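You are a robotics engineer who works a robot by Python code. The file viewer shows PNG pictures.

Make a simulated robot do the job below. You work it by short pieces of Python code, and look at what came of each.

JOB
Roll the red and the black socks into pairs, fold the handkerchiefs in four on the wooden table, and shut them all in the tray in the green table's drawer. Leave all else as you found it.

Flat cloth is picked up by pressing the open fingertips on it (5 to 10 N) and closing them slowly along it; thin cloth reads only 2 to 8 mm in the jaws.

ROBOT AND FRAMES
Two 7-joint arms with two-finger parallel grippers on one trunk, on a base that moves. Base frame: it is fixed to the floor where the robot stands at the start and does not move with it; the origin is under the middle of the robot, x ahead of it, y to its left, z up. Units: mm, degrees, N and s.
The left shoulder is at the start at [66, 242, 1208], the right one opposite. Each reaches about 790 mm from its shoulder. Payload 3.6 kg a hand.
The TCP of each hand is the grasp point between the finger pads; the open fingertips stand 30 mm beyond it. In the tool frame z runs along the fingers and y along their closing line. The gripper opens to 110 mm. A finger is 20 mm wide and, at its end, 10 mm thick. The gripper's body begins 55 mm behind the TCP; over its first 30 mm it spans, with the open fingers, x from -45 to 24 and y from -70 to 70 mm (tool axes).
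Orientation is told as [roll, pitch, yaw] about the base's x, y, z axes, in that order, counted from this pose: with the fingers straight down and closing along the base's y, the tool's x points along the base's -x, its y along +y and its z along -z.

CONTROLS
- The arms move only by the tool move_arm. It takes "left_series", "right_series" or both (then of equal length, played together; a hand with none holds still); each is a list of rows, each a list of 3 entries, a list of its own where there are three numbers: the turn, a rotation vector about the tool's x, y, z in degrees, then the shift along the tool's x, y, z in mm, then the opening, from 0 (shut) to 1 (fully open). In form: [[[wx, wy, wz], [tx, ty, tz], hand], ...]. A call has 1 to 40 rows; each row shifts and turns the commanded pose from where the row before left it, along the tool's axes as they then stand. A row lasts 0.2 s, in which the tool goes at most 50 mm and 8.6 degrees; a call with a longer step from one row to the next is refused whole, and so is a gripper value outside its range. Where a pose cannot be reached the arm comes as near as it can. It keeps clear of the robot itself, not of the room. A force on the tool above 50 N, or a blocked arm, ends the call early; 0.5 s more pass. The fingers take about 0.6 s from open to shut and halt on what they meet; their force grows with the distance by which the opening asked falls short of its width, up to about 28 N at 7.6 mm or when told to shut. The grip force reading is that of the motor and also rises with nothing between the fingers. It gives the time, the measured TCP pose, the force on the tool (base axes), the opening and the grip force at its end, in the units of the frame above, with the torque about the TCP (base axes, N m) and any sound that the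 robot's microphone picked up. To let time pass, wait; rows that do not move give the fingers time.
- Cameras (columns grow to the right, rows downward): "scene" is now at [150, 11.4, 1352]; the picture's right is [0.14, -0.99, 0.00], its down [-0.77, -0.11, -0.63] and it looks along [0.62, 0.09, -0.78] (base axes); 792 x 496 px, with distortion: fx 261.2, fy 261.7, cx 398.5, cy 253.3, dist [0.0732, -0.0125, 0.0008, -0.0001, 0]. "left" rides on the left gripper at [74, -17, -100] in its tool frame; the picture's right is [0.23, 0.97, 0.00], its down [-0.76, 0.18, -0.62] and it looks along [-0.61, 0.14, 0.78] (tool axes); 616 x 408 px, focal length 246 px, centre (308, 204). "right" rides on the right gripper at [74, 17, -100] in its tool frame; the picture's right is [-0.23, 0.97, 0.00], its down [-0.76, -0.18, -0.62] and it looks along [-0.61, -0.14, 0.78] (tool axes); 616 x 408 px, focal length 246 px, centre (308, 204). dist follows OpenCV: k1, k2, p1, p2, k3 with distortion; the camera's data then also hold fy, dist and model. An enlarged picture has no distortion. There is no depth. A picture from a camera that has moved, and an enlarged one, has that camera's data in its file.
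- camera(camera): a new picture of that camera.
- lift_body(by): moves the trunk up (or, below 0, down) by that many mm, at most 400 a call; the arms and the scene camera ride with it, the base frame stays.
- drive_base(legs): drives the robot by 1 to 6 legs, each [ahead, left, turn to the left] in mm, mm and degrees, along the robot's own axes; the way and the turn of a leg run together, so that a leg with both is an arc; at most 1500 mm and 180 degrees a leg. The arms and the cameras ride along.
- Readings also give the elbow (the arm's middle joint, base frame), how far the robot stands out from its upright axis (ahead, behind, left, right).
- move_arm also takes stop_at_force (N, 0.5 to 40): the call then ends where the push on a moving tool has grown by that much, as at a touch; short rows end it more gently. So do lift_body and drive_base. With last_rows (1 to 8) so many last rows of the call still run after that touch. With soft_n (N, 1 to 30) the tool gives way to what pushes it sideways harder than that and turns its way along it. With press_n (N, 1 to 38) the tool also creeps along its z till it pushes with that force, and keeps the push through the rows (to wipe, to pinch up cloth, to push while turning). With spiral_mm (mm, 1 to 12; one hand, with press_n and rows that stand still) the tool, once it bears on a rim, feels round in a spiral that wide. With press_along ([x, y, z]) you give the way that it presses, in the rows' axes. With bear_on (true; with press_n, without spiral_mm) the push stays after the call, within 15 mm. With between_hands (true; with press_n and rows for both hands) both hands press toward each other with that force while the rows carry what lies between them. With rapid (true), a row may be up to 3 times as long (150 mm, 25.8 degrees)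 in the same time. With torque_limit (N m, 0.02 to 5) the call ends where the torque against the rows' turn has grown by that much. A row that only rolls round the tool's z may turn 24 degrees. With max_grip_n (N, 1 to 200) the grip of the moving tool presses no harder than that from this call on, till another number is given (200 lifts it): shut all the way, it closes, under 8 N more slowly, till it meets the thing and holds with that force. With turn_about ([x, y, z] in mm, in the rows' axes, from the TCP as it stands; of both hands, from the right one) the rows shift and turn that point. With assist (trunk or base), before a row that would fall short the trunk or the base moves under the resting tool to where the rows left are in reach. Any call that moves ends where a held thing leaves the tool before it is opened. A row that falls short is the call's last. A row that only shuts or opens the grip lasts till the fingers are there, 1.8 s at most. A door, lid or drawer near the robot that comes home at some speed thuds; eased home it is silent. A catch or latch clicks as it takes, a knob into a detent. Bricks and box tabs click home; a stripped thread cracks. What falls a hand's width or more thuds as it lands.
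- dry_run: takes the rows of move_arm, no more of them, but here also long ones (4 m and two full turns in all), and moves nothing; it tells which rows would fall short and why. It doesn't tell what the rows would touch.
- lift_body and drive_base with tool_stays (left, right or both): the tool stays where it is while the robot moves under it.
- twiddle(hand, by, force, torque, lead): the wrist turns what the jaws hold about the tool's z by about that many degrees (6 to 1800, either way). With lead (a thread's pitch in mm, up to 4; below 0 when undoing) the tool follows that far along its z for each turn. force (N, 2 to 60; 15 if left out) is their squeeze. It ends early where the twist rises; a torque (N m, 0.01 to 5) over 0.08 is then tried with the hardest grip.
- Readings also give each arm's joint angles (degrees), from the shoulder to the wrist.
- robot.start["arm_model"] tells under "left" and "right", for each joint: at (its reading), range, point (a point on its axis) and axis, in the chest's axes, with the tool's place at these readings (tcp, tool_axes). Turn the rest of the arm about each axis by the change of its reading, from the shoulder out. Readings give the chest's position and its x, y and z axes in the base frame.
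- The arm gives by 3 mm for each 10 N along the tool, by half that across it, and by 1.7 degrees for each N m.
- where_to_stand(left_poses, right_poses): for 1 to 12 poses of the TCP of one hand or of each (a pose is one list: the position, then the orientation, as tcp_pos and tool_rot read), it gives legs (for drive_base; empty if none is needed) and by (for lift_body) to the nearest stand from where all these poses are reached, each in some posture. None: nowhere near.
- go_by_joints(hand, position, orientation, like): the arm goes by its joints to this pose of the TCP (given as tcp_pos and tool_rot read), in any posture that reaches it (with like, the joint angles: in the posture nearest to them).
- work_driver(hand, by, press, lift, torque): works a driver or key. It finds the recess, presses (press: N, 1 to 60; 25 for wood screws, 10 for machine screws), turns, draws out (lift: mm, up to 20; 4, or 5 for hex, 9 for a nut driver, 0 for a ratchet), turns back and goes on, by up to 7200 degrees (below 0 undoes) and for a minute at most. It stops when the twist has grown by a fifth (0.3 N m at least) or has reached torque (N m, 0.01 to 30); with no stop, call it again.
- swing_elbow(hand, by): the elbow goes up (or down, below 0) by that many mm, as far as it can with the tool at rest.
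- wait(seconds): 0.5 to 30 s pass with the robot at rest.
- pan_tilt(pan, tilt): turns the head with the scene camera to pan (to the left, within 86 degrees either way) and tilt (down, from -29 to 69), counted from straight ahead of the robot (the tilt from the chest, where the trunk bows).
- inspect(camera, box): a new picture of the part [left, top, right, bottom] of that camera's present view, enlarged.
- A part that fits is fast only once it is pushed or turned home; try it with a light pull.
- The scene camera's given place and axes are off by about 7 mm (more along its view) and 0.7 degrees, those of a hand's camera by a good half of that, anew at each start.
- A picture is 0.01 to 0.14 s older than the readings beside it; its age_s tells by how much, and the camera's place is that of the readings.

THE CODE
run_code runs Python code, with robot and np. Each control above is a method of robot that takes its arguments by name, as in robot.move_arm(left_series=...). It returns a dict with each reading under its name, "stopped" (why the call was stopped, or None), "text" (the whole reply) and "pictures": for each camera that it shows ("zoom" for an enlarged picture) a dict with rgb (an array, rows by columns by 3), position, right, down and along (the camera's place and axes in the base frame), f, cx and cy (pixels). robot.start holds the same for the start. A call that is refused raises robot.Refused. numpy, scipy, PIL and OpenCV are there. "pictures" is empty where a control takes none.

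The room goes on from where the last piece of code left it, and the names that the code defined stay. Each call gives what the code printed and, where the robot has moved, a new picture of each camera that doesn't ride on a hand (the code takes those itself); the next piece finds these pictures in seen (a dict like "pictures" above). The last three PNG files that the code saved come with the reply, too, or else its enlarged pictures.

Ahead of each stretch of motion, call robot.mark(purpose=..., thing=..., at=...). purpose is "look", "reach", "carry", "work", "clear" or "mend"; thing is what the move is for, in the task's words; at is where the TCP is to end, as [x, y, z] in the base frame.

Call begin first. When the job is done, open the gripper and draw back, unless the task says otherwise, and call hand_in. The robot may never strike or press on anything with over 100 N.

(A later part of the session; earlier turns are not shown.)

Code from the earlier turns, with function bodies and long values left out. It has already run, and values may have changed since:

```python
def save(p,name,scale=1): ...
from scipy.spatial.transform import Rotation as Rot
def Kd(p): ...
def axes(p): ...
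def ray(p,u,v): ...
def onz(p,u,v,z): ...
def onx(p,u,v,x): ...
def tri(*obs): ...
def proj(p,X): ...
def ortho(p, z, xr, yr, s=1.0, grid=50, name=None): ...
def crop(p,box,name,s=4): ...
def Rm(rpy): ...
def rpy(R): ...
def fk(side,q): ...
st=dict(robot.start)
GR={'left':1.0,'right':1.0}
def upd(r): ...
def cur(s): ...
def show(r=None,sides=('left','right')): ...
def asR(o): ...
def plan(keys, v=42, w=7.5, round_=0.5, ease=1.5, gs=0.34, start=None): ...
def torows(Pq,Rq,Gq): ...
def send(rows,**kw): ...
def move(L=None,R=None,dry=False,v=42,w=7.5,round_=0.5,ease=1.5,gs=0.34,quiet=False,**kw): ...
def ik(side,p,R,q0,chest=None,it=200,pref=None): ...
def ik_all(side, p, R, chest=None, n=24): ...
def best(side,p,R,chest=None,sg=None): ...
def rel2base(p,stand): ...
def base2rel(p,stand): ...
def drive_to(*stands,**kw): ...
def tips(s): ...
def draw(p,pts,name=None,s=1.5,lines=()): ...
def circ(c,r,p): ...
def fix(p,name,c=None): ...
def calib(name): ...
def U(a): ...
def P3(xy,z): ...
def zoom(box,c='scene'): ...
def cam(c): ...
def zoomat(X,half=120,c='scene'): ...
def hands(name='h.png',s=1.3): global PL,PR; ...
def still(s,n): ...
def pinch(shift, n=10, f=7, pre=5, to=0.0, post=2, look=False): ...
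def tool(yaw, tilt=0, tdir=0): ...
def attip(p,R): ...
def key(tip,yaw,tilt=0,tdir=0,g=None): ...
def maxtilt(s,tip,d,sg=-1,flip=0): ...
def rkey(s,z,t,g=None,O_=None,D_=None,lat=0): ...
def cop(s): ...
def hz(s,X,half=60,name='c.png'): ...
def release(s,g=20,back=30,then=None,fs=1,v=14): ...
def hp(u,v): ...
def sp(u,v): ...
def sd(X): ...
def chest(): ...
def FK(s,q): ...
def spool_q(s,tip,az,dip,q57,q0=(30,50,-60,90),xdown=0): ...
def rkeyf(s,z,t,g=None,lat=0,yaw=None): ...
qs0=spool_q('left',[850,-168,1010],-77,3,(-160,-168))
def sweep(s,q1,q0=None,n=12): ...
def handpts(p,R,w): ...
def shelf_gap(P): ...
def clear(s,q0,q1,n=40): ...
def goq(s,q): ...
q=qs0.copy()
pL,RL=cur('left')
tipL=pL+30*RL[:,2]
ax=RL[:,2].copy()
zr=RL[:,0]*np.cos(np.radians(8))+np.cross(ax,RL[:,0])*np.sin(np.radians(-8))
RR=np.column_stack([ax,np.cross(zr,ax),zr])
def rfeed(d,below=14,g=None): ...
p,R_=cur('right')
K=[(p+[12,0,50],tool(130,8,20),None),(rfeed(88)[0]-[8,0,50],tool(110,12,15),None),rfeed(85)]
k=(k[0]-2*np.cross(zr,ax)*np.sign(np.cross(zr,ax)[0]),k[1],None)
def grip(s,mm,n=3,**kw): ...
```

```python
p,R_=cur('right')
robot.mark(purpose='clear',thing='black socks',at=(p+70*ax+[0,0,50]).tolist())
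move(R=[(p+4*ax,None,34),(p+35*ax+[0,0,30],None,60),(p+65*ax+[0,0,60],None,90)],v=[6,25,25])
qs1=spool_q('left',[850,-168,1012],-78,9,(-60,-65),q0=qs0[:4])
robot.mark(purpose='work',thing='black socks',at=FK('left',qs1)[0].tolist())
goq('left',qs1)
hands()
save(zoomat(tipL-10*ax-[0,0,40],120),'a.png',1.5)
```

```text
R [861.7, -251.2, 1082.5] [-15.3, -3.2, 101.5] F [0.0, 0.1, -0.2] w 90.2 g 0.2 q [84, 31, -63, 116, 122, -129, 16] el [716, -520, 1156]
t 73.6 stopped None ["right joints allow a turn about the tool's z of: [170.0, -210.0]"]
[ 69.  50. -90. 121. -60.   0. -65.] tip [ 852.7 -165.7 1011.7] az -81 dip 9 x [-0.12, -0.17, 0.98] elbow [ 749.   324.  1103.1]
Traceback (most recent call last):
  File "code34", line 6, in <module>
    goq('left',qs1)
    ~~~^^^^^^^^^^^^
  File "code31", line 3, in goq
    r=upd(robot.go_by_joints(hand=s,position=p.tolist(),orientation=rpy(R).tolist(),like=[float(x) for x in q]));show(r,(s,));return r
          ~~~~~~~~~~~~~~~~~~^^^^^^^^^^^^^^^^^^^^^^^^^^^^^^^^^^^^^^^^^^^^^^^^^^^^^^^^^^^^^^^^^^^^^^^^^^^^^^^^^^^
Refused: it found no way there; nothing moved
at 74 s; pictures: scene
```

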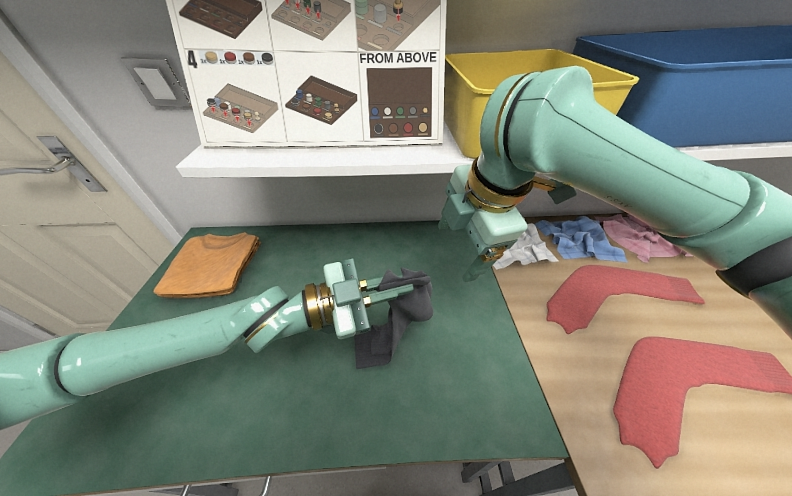

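```python
for n in (14,18,22,27):
    r=robot.dry_run(left_series=[[[0,0,-23.5],[0,0,0],0]]*n);print(n,r['text'])
hands()
save(zoomat(tipL-10*ax-[0,0,40],120),'a.png',1.5)
```

```text
14 every row is in reach
18 every row is in reach
22 every row is in reach
27 every row is in reach
at 74 s; pictures: scene, h.png, a.png
```

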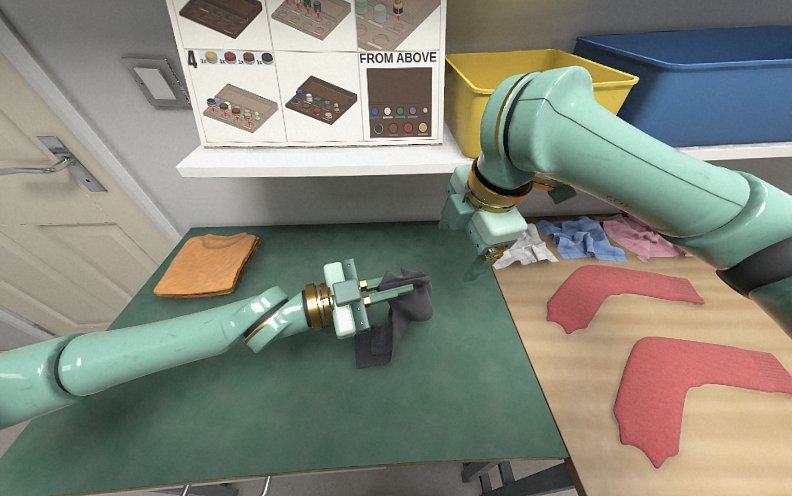

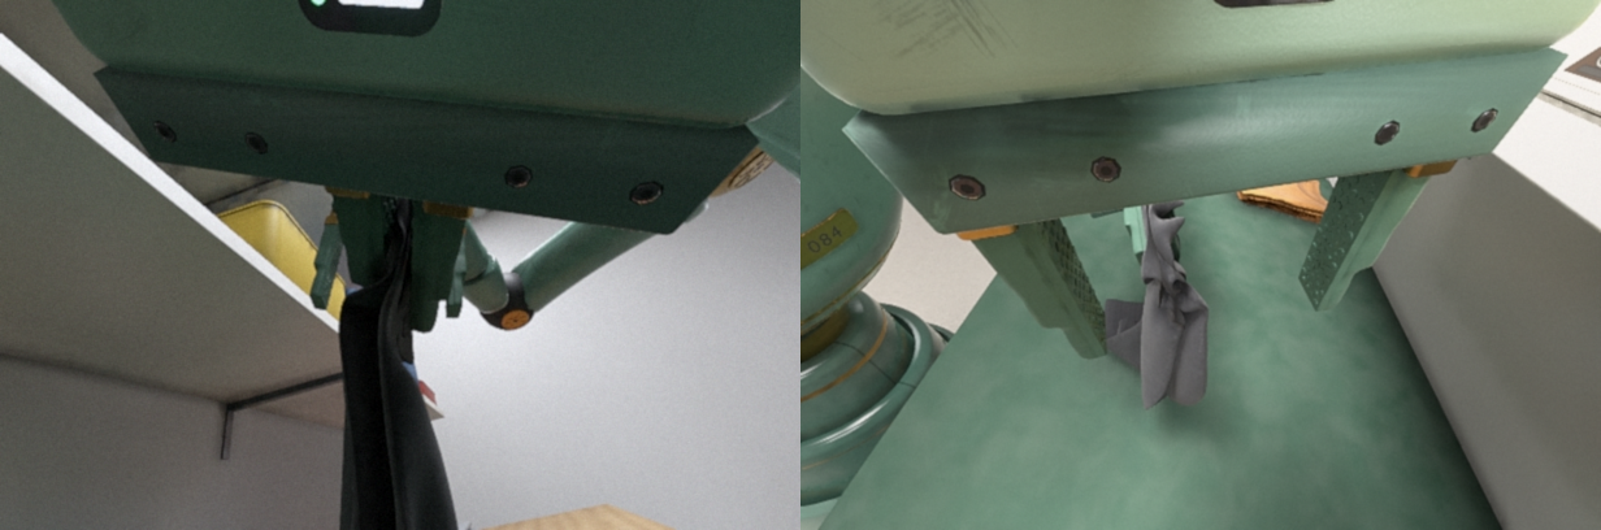

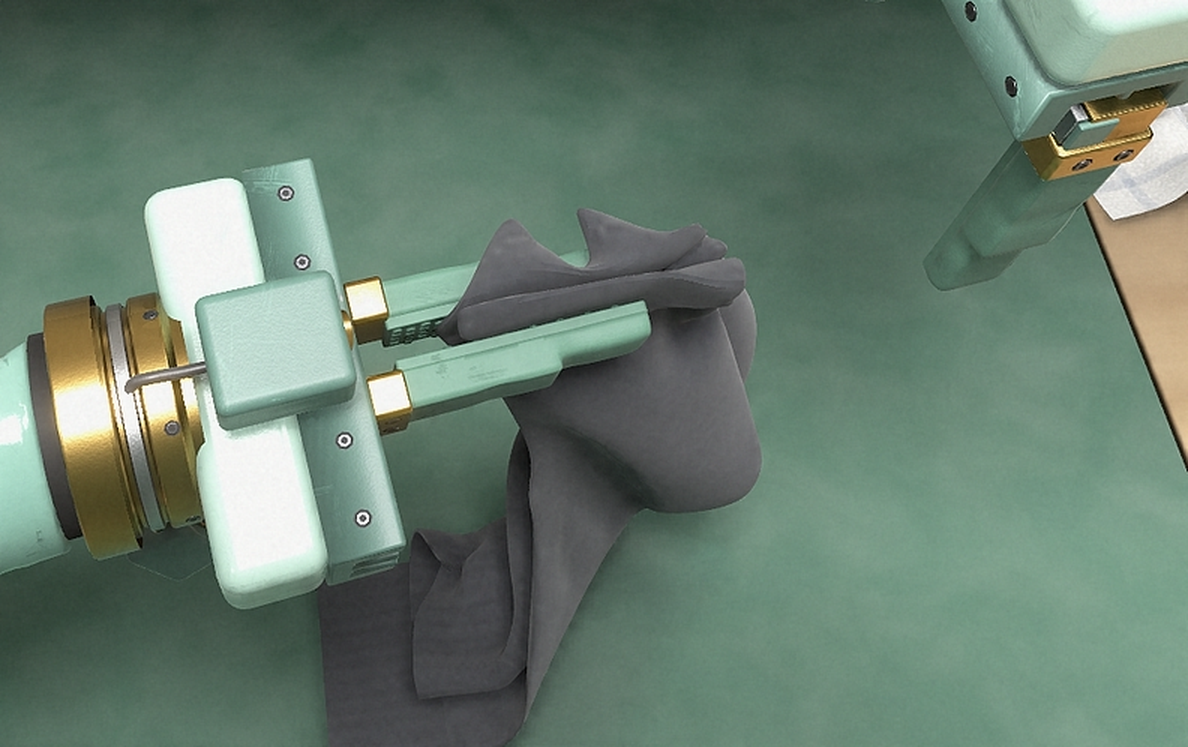

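```python
def spin(s,deg,step=20,dry=False):
    n=int(np.ceil(abs(deg)/step))+1;w=np.ones(n);w[0]=w[-1]=.5;w=w/w.sum()*deg
    rows={s:[[[0,0,float(a)],[0,0,0],GR[s]] for a in w]}
    if dry: print(robot.dry_run(**{s+'_series':rows[s]})['text']);return
    r=send(rows);show(r,(s,));return r
robot.mark(purpose='work',thing='black socks',at=cur('left')[0].tolist())
spin('left',-190)
hands()
save(zoomat(tipL-10*ax-[0,0,40],120),'a.png',1.5)
```

```text
L [844.3, -138.1, 1011.5] [-76.7, 76.6, 25.5] F [-0.8, -0.7, -0.7] w 6.8 g 27.6 q [36, 43, -56, 122, -99, 16, -54] el [681, 309, 1002]
t 76.3 stopped None ["left joints allow a turn about the tool's z of: [190.0, -260.0]"]
at 77 s; pictures: scene, h.png, a.png
```

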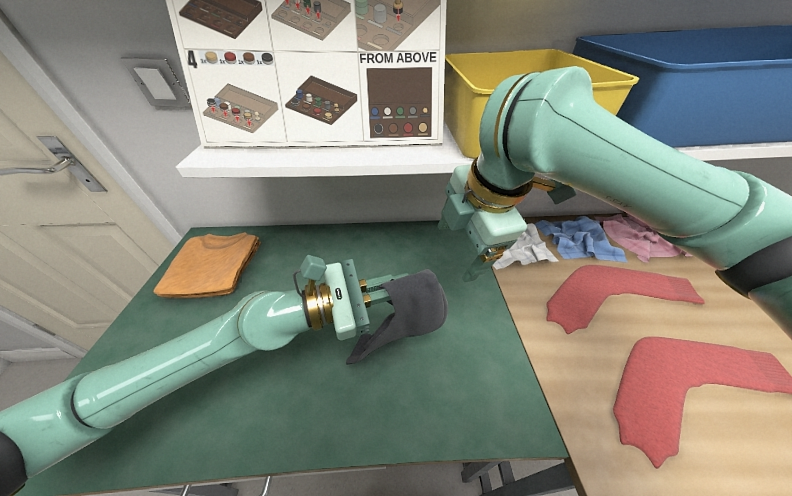

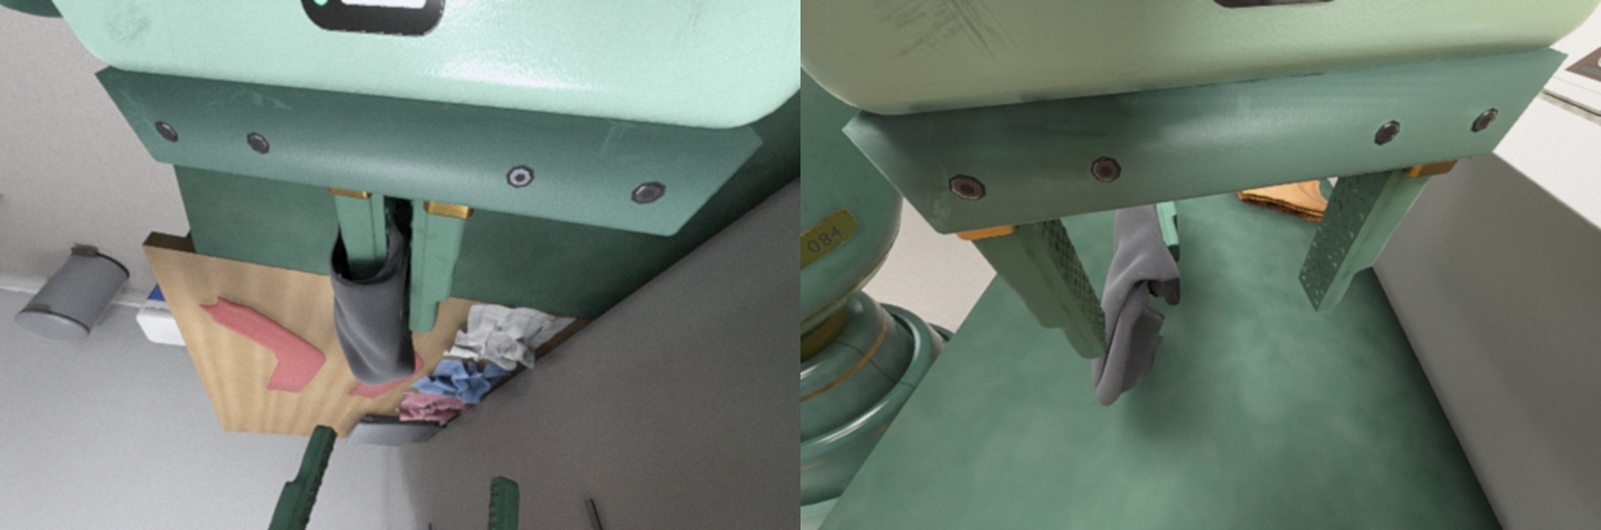

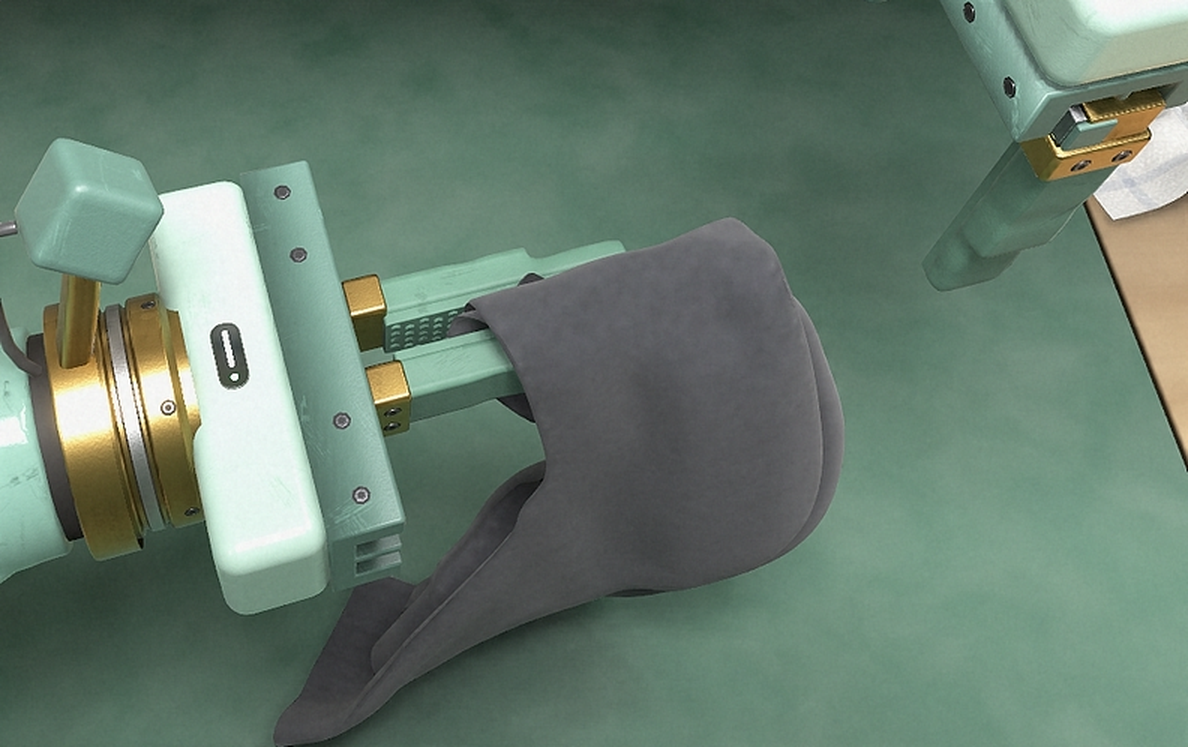

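```python
def windkeys(s,total,dips,dz=0,n=None,daz=0):
    # dips: list of (fraction, extra dip)
    p,R=cur(s);tip=p+30*R[:,2];z=R[:,2];h=np.cross([0,0,1.],z);h/=np.linalg.norm(h)
    n=n or int(abs(total)/30)+1;K=[]
    for i in range(1,n+1):
        f=i/n;d=np.interp(f,[a for a,b in dips],[b for a,b in dips])
        Rn=Rot.from_rotvec([0,0,np.radians(daz*f)]).as_matrix()@Rot.from_rotvec(h*np.radians(d)).as_matrix()@R@Rot.from_rotvec([0,0,np.radians(total*f)]).as_matrix()
        K.append((tip+[0,0,dz*f]-30*Rn[:,2],Rn,None))
    return K
def tilt_then_spin(s,dip,total,dz=0,daz=0,pre=0):
    K=windkeys(s,pre,[(0,0),(1,dip)],dz,2,daz);rows,_=plan({s:K},v=20,w=8.3,ease=0.8);rows=rows[s]
    n=int(np.ceil(abs(total)/22))
    return rows+([[[0,0,total/n],[0,0,0],GR[s]]]*n if n else [])
for dip in (0,10,18):
    for dz,daz in ((0,0),(-50,0),(-50,-8),(-50,8)):
        rows=tilt_then_spin('left',dip,-440,dz,daz)
        print(dip,dz,daz,len(rows),robot.dry_run(left_series=rows)['text'][:150])
```

```text
0 0 0 21 left hand would fall short: row 14, 15, 16, 17, 18, 19, 20, 21 (row 14: the arm would meet the robot's body; short by 0.0 mm and 20.0 degrees; another
0 -50 0 24 left hand would fall short: row 23, 24 (row 23: joint 3, 7 at its end (1 is at the shoulder); short by 1.0 mm and 13.0 degrees; another posture of the
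0 -50 -8 24 left hand would fall short: row 22, 23, 24 (row 22: joint 3, 7 at its end (1 is at the shoulder); short by 1.0 mm and 6.0 degrees; another posture of 
0 -50 8 24 left hand would fall short: row 17, 18, 19, 20, 21, 22, 23, 24 (row 17: the arm would meet the robot's body; short by 0.0 mm and 19.0 degrees; another
10 0 0 23 left hand would fall short: row 15, 16, 17, 18, 19, 20, 21, 22, 23 (row 15: the arm would meet the robot's body; short by 0.0 mm and 4.0 degrees; anot
10 -50 0 24 left hand would fall short: row 17, 18, 19, 20, 21, 22, 23, 24 (row 17: the arm would meet the robot's body; short by 0.0 mm and 19.0 degrees; another
10 -50 -8 24 left hand would fall short: row 22, 23, 24 (row 22: joint 3, 7 at its end (1 is at the shoulder); short by 2.0 mm and 8.0 degrees; another posture of 
10 -50 8 24 left hand would fall short: row 16, 17, 18, 19, 20, 21, 22, 23, 24 (row 16: the arm would meet the robot's body; short by 0.0 mm and 5.0 degrees; anot
18 0 0 23 left hand would fall short: row 15, 16, 17, 18, 19, 20, 21, 22, 23 (row 15: joint 5, 7 at its end (1 is at the shoulder); short by 0.0 mm and 3.0 degr
18 -50 0 23 left hand would fall short: row 16, 17, 18, 19, 20, 21, 22, 23 (row 16: the arm would meet the robot's body; short by 0.0 mm and 22.0 degrees; another
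18 -50 -8 24 left hand would fall short: row 17, 18, 19, 20, 21, 22, 23, 24 (row 17: the arm would meet the robot's body; short by 0.0 mm and 11.0 degrees; another
18 -50 8 24 left hand would fall short: row 16, 17, 18, 19, 20, 21, 22, 23, 24 (row 16: the arm would meet the robot's body; short by 0.0 mm and 10.0 degrees; ano
at 81 s; pictures: scene
```

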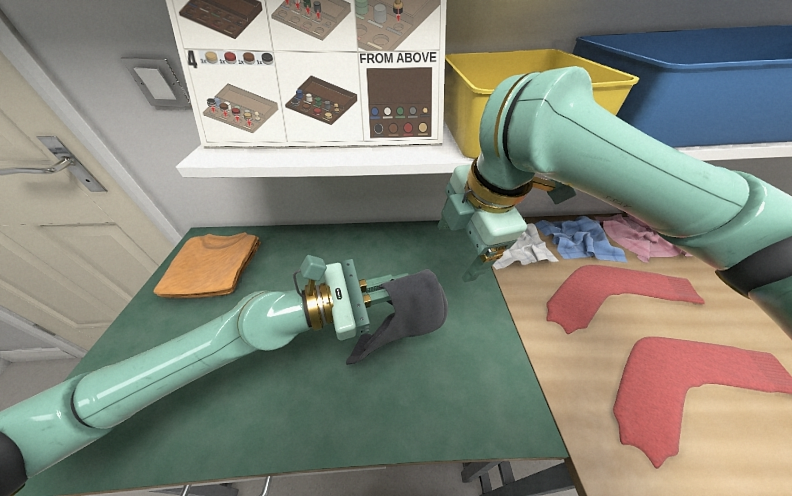

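```python
def okrows(s,rows):
    t=robot.dry_run(**{s+'_series':rows[:40]})['text']
    if 'every row' in t: return len(rows),''
    import re
    m=re.search(r'\(row (\d+): ([^;]*)',t);return int(m.group(1))-1,m.group(2)[:22]
for dip in (12,17):
    for dz in (0,-40):
        for daz in (-8,-12,-16,-22):
            rows=tilt_then_spin('left',dip,-484,dz,daz);n,why=okrows('left',rows)
            print(dip,dz,daz,'spin ok',(n-(len(rows)-22))*22,why)
```

```text
12 0 -8 spin ok 374 joint 3, 7 at its end 
12 0 -12 spin ok 374 joint 3, 7 at its end 
12 0 -16 spin ok 352 joint 3, 7 at its end 
12 0 -22 spin ok 352 joint 3, 7 at its end 
12 -40 -8 spin ok 374 joint 3, 7 at its end 
12 -40 -12 spin ok 374 joint 3, 7 at its end 
12 -40 -16 spin ok 352 joint 3, 7 at its end 
12 -40 -22 spin ok 352 joint 3, 7 at its end 
17 0 -8 spin ok 440 joint 5, 7 at its end 
17 0 -12 spin ok 352 joint 3, 7 at its end 
17 0 -16 spin ok 352 joint 3, 7 at its end 
17 0 -22 spin ok 352 joint 3, 7 at its end 
17 -40 -8 spin ok 264 the arm would meet the
17 -40 -12 spin ok 374 joint 3, 7 at its end 
17 -40 -16 spin ok 352 joint 3, 7 at its end 
17 -40 -22 spin ok 352 joint 3, 7 at its end
at 85 s; pictures: scene
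```

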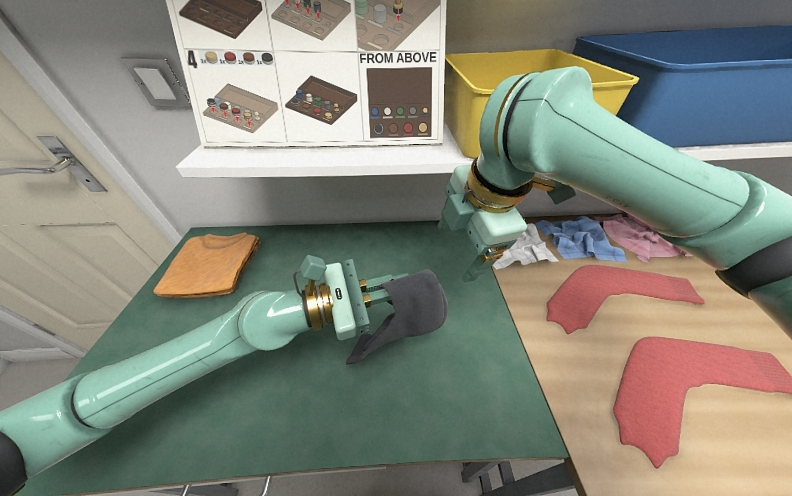

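```python
rows=tilt_then_spin('left',17,-176,0,-8.5)
robot.mark(purpose='work',thing='black socks',at=cur('left')[0].tolist())
r=send({'left':rows});show(r,('left',))
hands()
save(zoomat(tipL-10*ax-[0,0,40],120),'a.png',1.5)
```

```text
L [848.3, -139.1, 1019.8] [38.9, -64.3, -128.2] F [-0.5, -0.1, -0.4] w 6.2 g 27.7 q [33, 31, -36, 121, -120, 64, 116] el [684, 256, 968]
t 87.5 stopped None ["left joints allow a turn about the tool's z of: [310.0, -90.0]"]
at 88 s; pictures: scene, h.png, a.png
```

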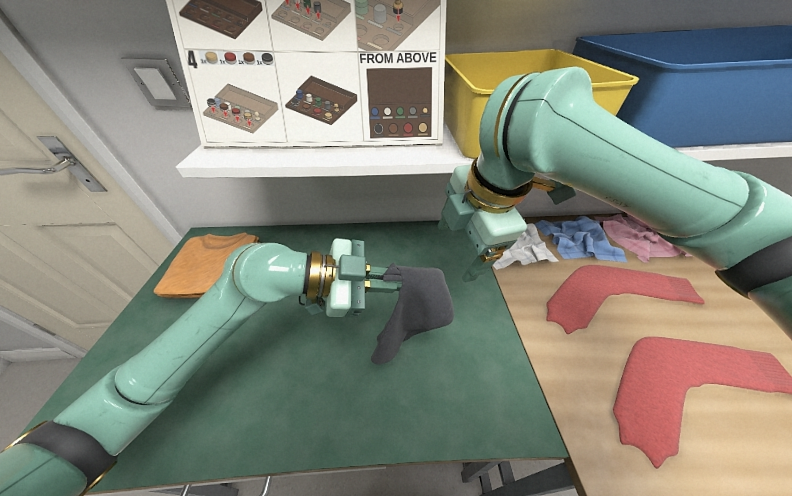

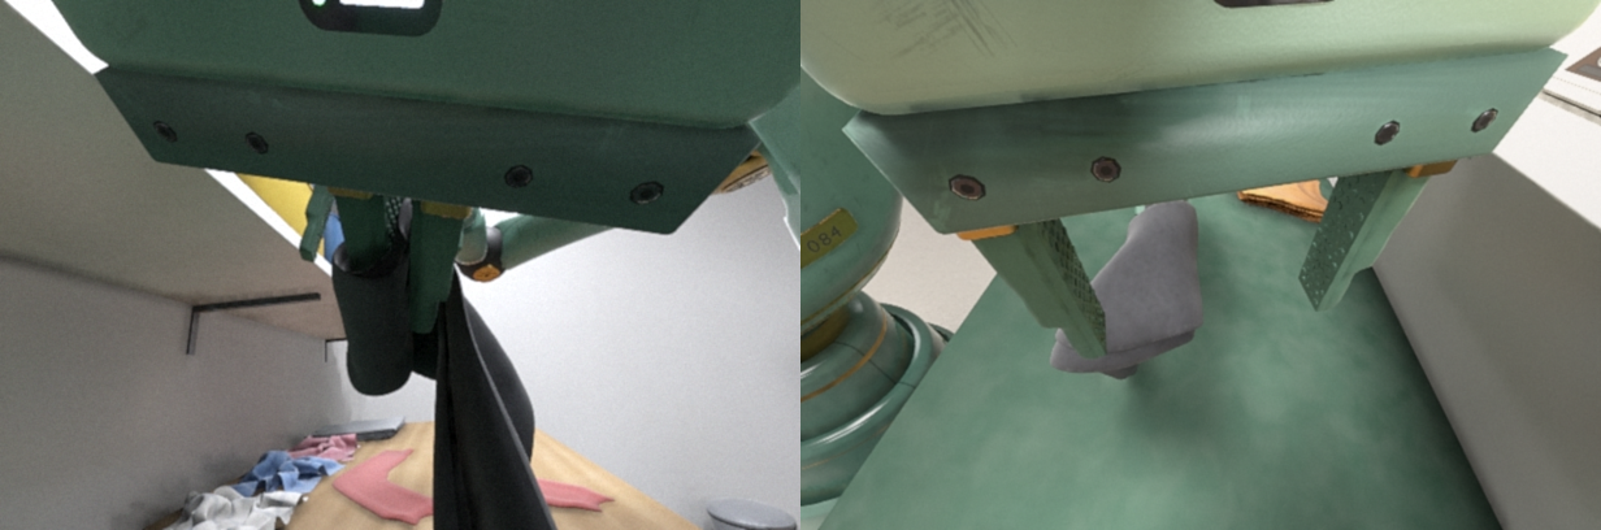

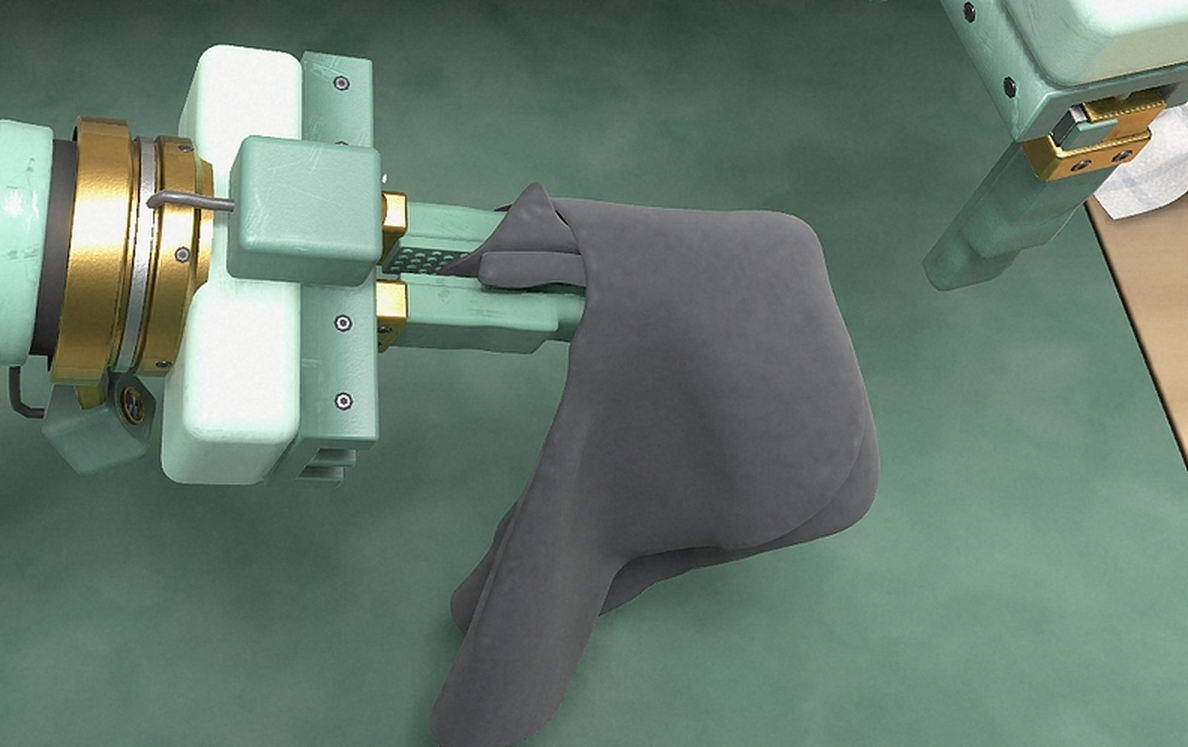

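```python
for dip in (-16,-21):
    for dz in (0,-40):
        for daz in (6,3,0,-4,-8):
            rows=tilt_then_spin('left',dip,-330,dz,daz);n,why=okrows('left',rows)
            print(dip,dz,daz,'spin ok',(n-(len(rows)-15))*22,why)
```

```text
-16 0 6 spin ok 220 joint 3, 7 at its end 
-16 0 3 spin ok 198 joint 3, 7 at its end 
-16 0 0 spin ok 198 joint 3, 7 at its end 
-16 0 -4 spin ok 198 joint 3, 7 at its end 
-16 0 -8 spin ok 198 joint 3, 7 at its end 
-16 -40 6 spin ok 220 joint 3, 7 at its end 
-16 -40 3 spin ok 220 joint 3, 7 at its end 
-16 -40 0 spin ok 198 joint 3, 7 at its end 
-16 -40 -4 spin ok 198 joint 3, 7 at its end 
-16 -40 -8 spin ok 198 joint 3, 7 at its end 
-21 0 6 spin ok 220 joint 3, 7 at its end 
-21 0 3 spin ok 220 joint 3, 7 at its end 
-21 0 0 spin ok 198 joint 3, 7 at its end 
-21 0 -4 spin ok 198 joint 3, 7 at its end 
-21 0 -8 spin ok 198 joint 3, 7 at its end 
-21 -40 6 spin ok 220 joint 3, 7 at its end 
-21 -40 3 spin ok 220 joint 3, 7 at its end 
-21 -40 0 spin ok 198 joint 3, 7 at its end 
-21 -40 -4 spin ok 198 joint 3, 7 at its end 
-21 -40 -8 spin ok 198 joint 3, 7 at its end
at 90 s; pictures: scene
```

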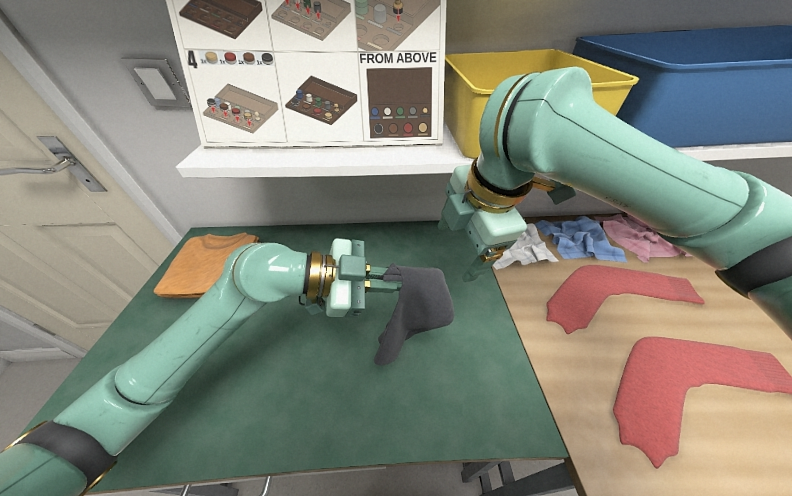

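```python
rows=tilt_then_spin('left',-19,-176,0,5)
robot.mark(purpose='work',thing='black socks',at=cur('left')[0].tolist())
r=send({'left':rows});show(r,('left',))
hands()
save(zoomat(tipL-10*ax-[0,0,40],120),'a.png',1.5)
```

```text
L [845.4, -137.9, 1010.3] [-87.6, 69.4, 11.0] F [-0.8, -0.6, -0.3] w 5.8 g 28.0 q [68, 49, -95, 118, 57, 15, 155] el [750, 319, 1097]
t 94.1 stopped None ["left joints allow a turn about the tool's z of: [360.0, -40.0]"]
at 95 s; pictures: scene, h.png, a.png
```

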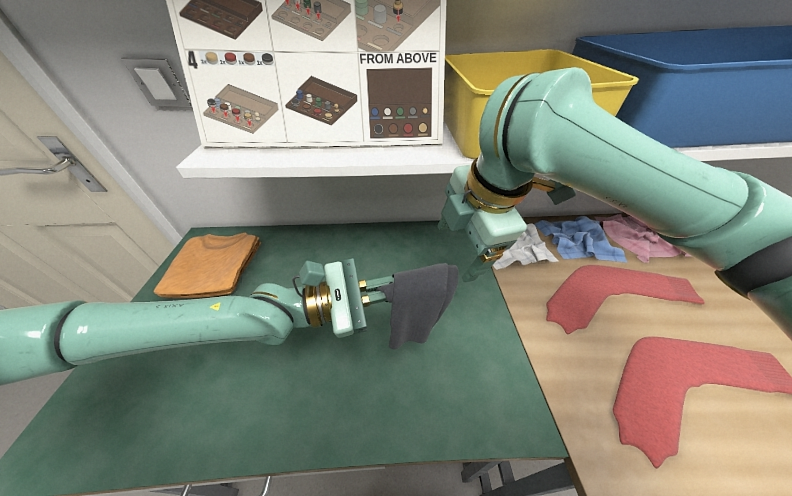

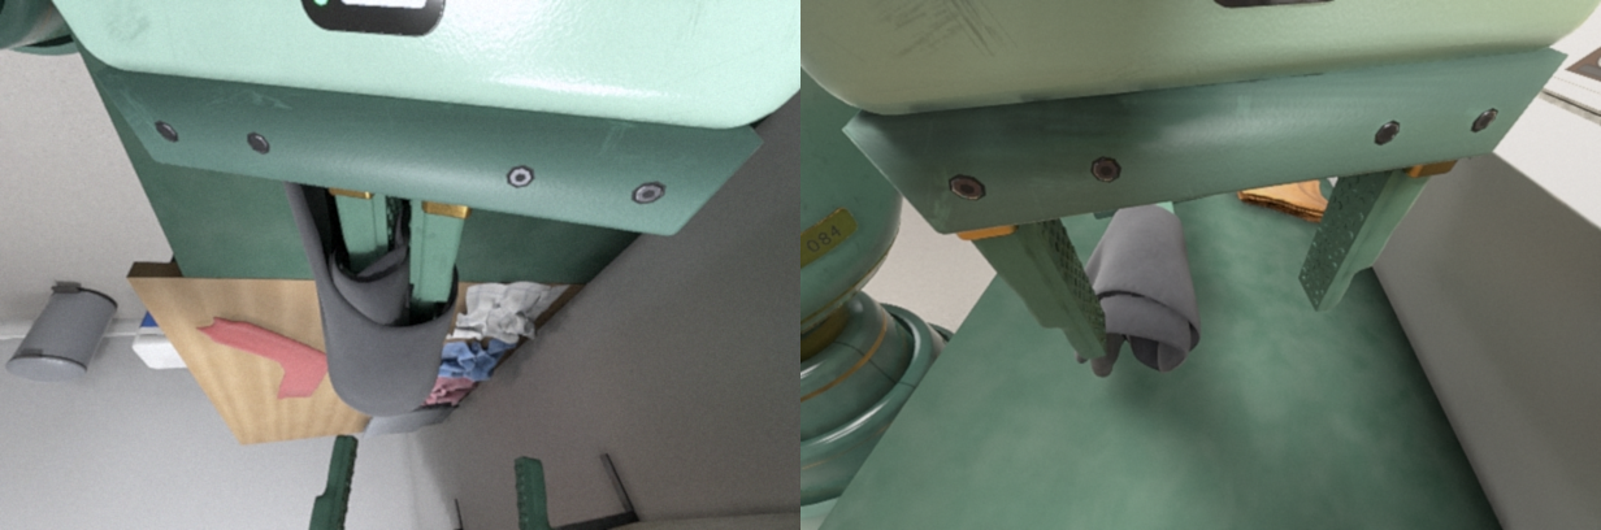

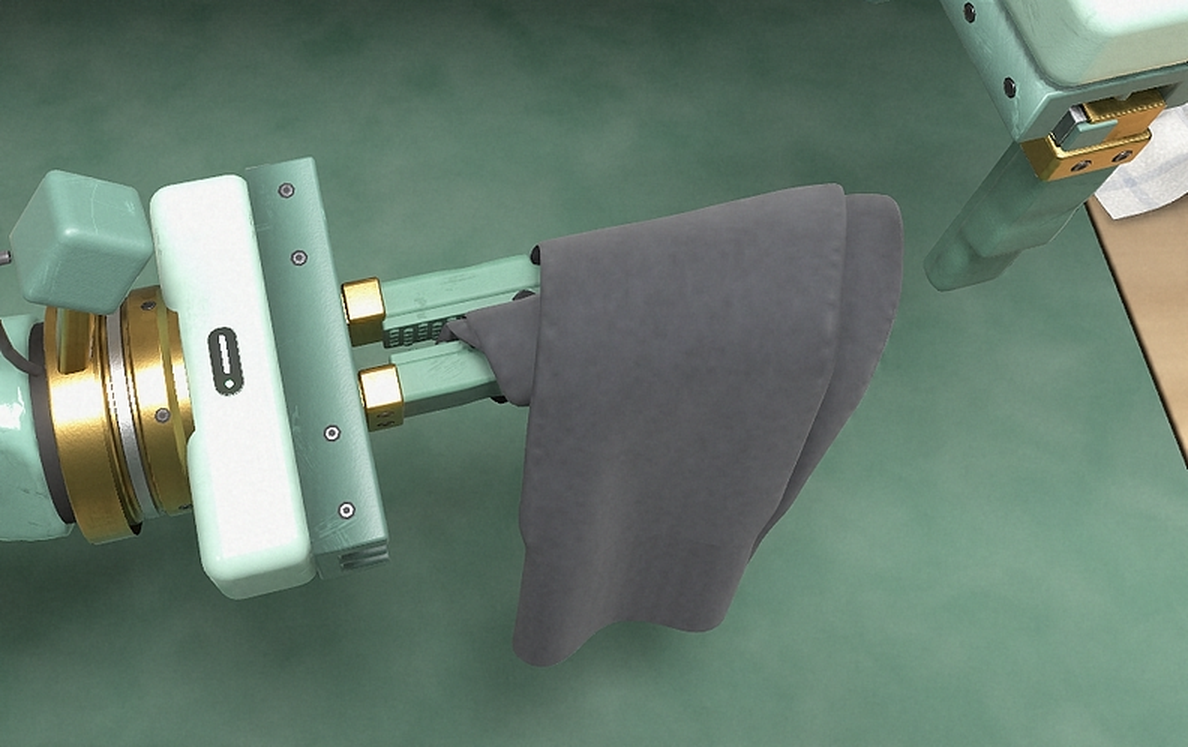

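```python
for dip in (0,6,12):
    for dz in (0,-50):
        for daz in (4,9,15,22):
            rows=tilt_then_spin('left',dip,-198,dz,daz);n,why=okrows('left',rows)
            print(dip,dz,daz,'spin ok',(n-(len(rows)-9))*22,why)
Zs=zoomat(tipL-10*ax-[0,0,40],120)
pL,RL=cur('left');tipL=pL+30*RL[:,2];ax=RL[:,2].copy()
def onplane(p,u,v,X0,n):
    o,w=ray(p,u,v);return o+w*((X0-o)@n)/(w@n)
nrm=np.cross([0,0,1.],ax);nrm/=np.linalg.norm(nrm)
for uv in ((530,664),(715,630),(900,200),(540,248),(445,325)):
    X=onplane(Zs,uv[0]/1.5,uv[1]/1.5,tipL-22*nrm,nrm);X2=onz(Zs,uv[0]/1.5,uv[1]/1.5,tipL[2]+12);print(uv,'ax %.0f dz %.0f | ax %.0f'%((X-tipL)@ax,X[2]-tipL[2],(X2-tipL)@ax))
hz('right',tipL+40*ax-[0,0,30],70);
```

```text
0 0 4 spin ok 44 joint 3, 7 at its end 
0 0 9 spin ok 132 joint 5, 7 at its end 
0 0 15 spin ok 132 joint 5, 7 at its end 
0 0 22 spin ok 154 joint 5, 7 at its end 
0 -50 4 spin ok 44 joint 3, 7 at its end 
0 -50 9 spin ok 44 joint 7 at its end (1 
0 -50 15 spin ok 132 joint 5, 7 at its end 
0 -50 22 spin ok 154 joint 5, 7 at its end 
6 0 4 spin ok 110 joint 5, 7 at its end 
6 0 9 spin ok 110 joint 5, 7 at its end 
6 0 15 spin ok 132 joint 5, 7 at its end 
6 0 22 spin ok 154 joint 5, 7 at its end 
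6 -50 4 spin ok 110 joint 5, 7 at its end 
6 -50 9 spin ok 132 joint 5, 7 at its end 
6 -50 15 spin ok 132 joint 5, 7 at its end 
6 -50 22 spin ok 154 joint 5, 7 at its end 
12 0 4 spin ok 110 joint 5, 7 at its end 
12 0 9 spin ok 110 joint 5, 7 at its end 
12 0 15 spin ok 132 joint 5, 7 at its end 
12 0 22 spin ok 132 joint 5, 7 at its end 
12 -50 4 spin ok 110 joint 5, 7 at its end 
12 -50 9 spin ok 132 joint 5, 7 at its end 
12 -50 15 spin ok 132 joint 5, 7 at its end 
12 -50 22 spin ok 154 joint 5, 7 at its end 
(530, 664) ax -38 dz -183 | ax -60
(715, 630) ax 37 dz -199 | ax -15
(900, 200) ax 71 dz 42 | ax 88
(540, 248) ax -33 dz 56 | ax -23
(445, 325) ax -59 dz 33 | ax -57
at 95 s; pictures: scene, c.png
```

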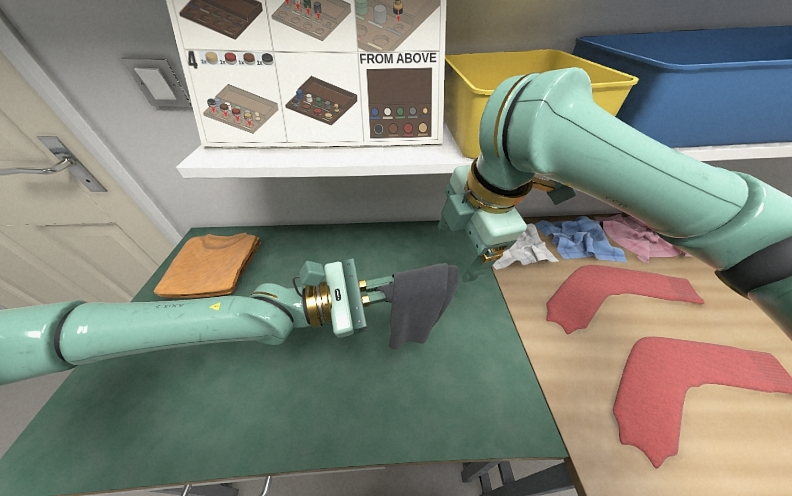

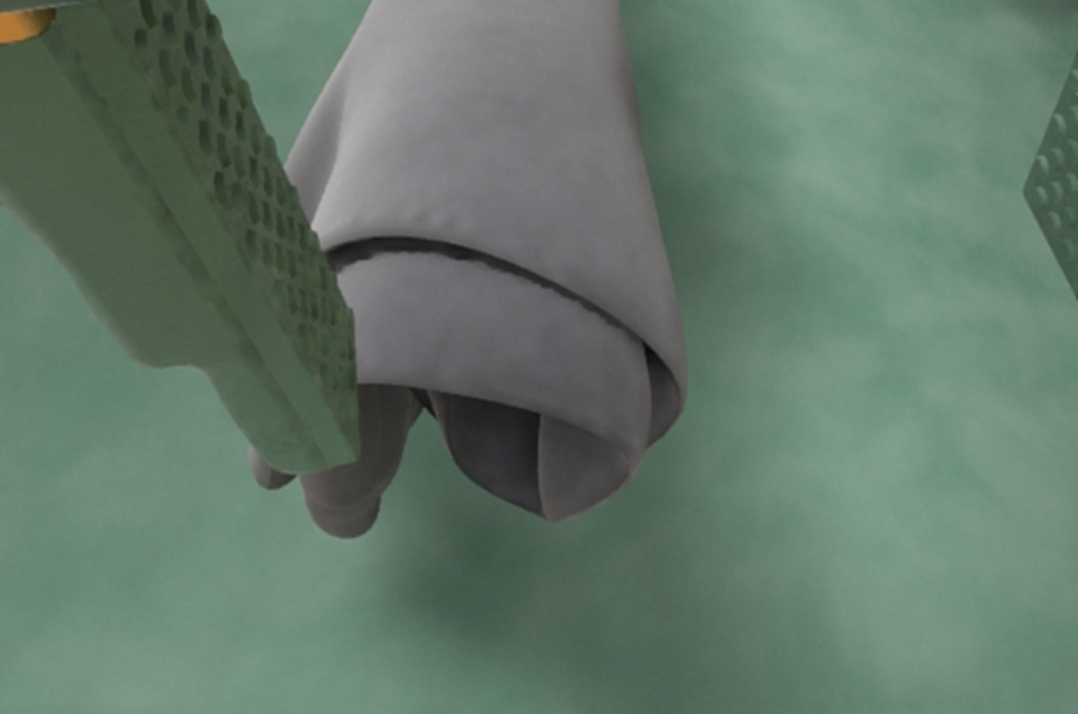

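```python
Zh=zoomat(tipL+40*ax-[0,0,30],70,'right');H,W=Zh['rgb'].shape[:2]
for a in ((530,664),(715,630)):
    for b in ((345,535),(270,487)):
        X,e=tri((Zs,a[0]/1.5,a[1]/1.5),hp(*b));print(a,b,'ax %.0f n %.0f dz %.0f'%((X-tipL)@ax,(X-tipL)@nrm,X[2]-tipL[2]),e)
for a,b in (((900,200),(640,455)),((843,186),(686,400))):
    X,e=tri((Zs,a[0]/1.5,a[1]/1.5),hp(*b));print(a,b,'ax %.0f n %.0f dz %.0f'%((X-tipL)@ax,(X-tipL)@nrm,X[2]-tipL[2]),e)
print(tipL,ax.round(2).tolist(),np.degrees(np.arctan2(ax[1],ax[0])))
def Rz_x(z,x):
    z=np.array(z,float);z/=np.linalg.norm(z);x=np.array(x,float);x=x-z*(x@z);x/=np.linalg.norm(x);return np.column_stack([x,np.cross(z,x),z])
for az in (104,94):
  for xd in ([0,0,1],[1,0,0],[0,0,-1],[-1,0,0]):
    R_=Rz_x(U(az),xd);o=ik_all('right',attip(tipL-10*U(az),R_),R_)
    o=[x for x in o if 1000<x[2][2]<1080 and x[0][2]<0 and x[0][1]>0]
    print(az,xd,[x[0].round().astype(int).tolist() for x in o[:4]])
```

```text
(530, 664) (345, 535) ax -25 n -18 dz -225 [15.9, 15.9]
(530, 664) (270, 487) ax -27 n -39 dz -184 [19.7, 19.7]
(715, 630) (345, 535) ax 23 n -37 dz -152 [5.7, 5.7]
(715, 630) (270, 487) ax 18 n -53 dz -125 [1.5, 1.5]
(900, 200) (640, 455) ax 87 n 2 dz 14 [1.6, 1.6]
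(843, 186) (686, 400) ax 75 n 13 dz 9 [0.0, 0.0]
[ 850.  -167.5 1009.9] [0.15, -0.99, -0.01] -81.24670550404625
104 [0, 0, 1] [[48, 29, -48, 82, -71, 91, -112], [48, 29, -48, 82, 163, -91, 121], [51, 31, -53, 82, -65, 88, -114], [54, 33, -59, 82, -60, 85, -116]]
104 [1, 0, 0] [[48, 29, -48, 82, -71, 91, -22], [48, 29, -48, 82, 163, -91, -149], [51, 31, -53, 82, -65, 88, -24], [54, 33, -59, 82, -60, 85, -26]]
104 [0, 0, -1] [[48, 29, -48, 82, -71, 91, 68], [48, 29, -48, 82, 163, -91, -59], [51, 31, -53, 82, -65, 88, 66], [54, 33, -59, 82, -60, 85, 64]]
104 [-1, 0, 0] [[48, 29, -48, 82, -71, 91, 158], [48, 29, -48, 82, 163, -91, 31], [51, 31, -53, 82, -65, 88, 156], [54, 33, -59, 82, -60, 85, 154]]
94 [0, 0, 1] [[45, 37, -51, 93, -61, 71, -106], [45, 37, -51, 93, 159, -71, 113], [49, 39, -57, 93, -55, 68, -108], [49, 39, -57, 93, 163, -68, 109]]
94 [1, 0, 0] [[45, 37, -51, 93, -61, 71, -16], [45, 37, -51, 93, 159, -71, -157], [49, 39, -57, 93, -55, 68, -18], [49, 39, -57, 93, 163, -68, -161]]
94 [0, 0, -1] [[45, 37, -51, 93, -61, 71, 74], [45, 37, -51, 93, 159, -71, -67], [49, 39, -57, 93, -55, 68, 72], [49, 39, -57, 93, 163, -68, -71]]
94 [-1, 0, 0] [[45, 37, -51, 93, -61, 71, 164], [45, 37, -51, 93, 159, -71, 23], [49, 39, -57, 93, -55, 68, 162], [49, 39, -57, 93, 163, -68, 19]]
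at 95 s; pictures: 251_zoom.png
```

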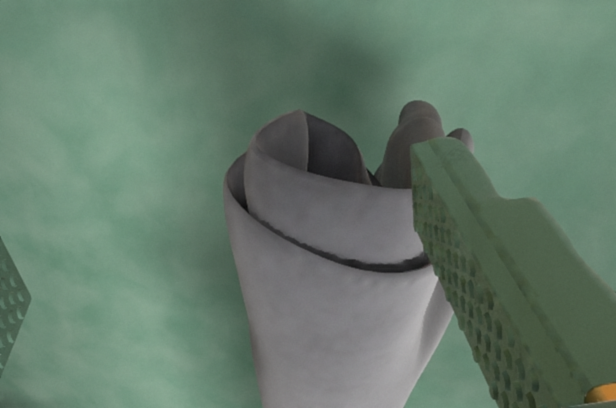

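```python
rows=tilt_then_spin('left',4,-154,0,22)
print(okrows('left',rows),len(rows))
robot.mark(purpose='work',thing='black socks',at=cur('left')[0].tolist())
r=send({'left':rows});show(r,('left',))
pL,RL=cur('left');tipL=pL+30*RL[:,2];ax=RL[:,2].copy();nrm=np.cross([0,0,1.],ax);nrm/=np.linalg.norm(nrm)
hands()
Zs=zoomat(tipL+10*ax-[0,0,20],100);save(Zs,'a.png',1.5)
Zh=hz('right',tipL+40*ax-[0,0,20],70);print(tipL,ax.round(2).tolist(),RL[:,1].round(2).tolist())
```

```text
(11, '') 11
L [833.1, -142.3, 1012.2] [83.5, -42.6, -144.5] F [-0.6, -0.5, -0.4] w 5.5 g 28.3 q [32, 41, -61, 132, 163, 32, 174] el [667, 298, 983]
t 98.0 stopped None ["left joints allow a turn about the tool's z of: [360.0, 0.0]"]
[ 848.5 -167.9 1009.7] [0.51, -0.85, -0.08] [0.61, 0.3, 0.73]
at 100 s; pictures: scene, h.png, a.png, c.png
```

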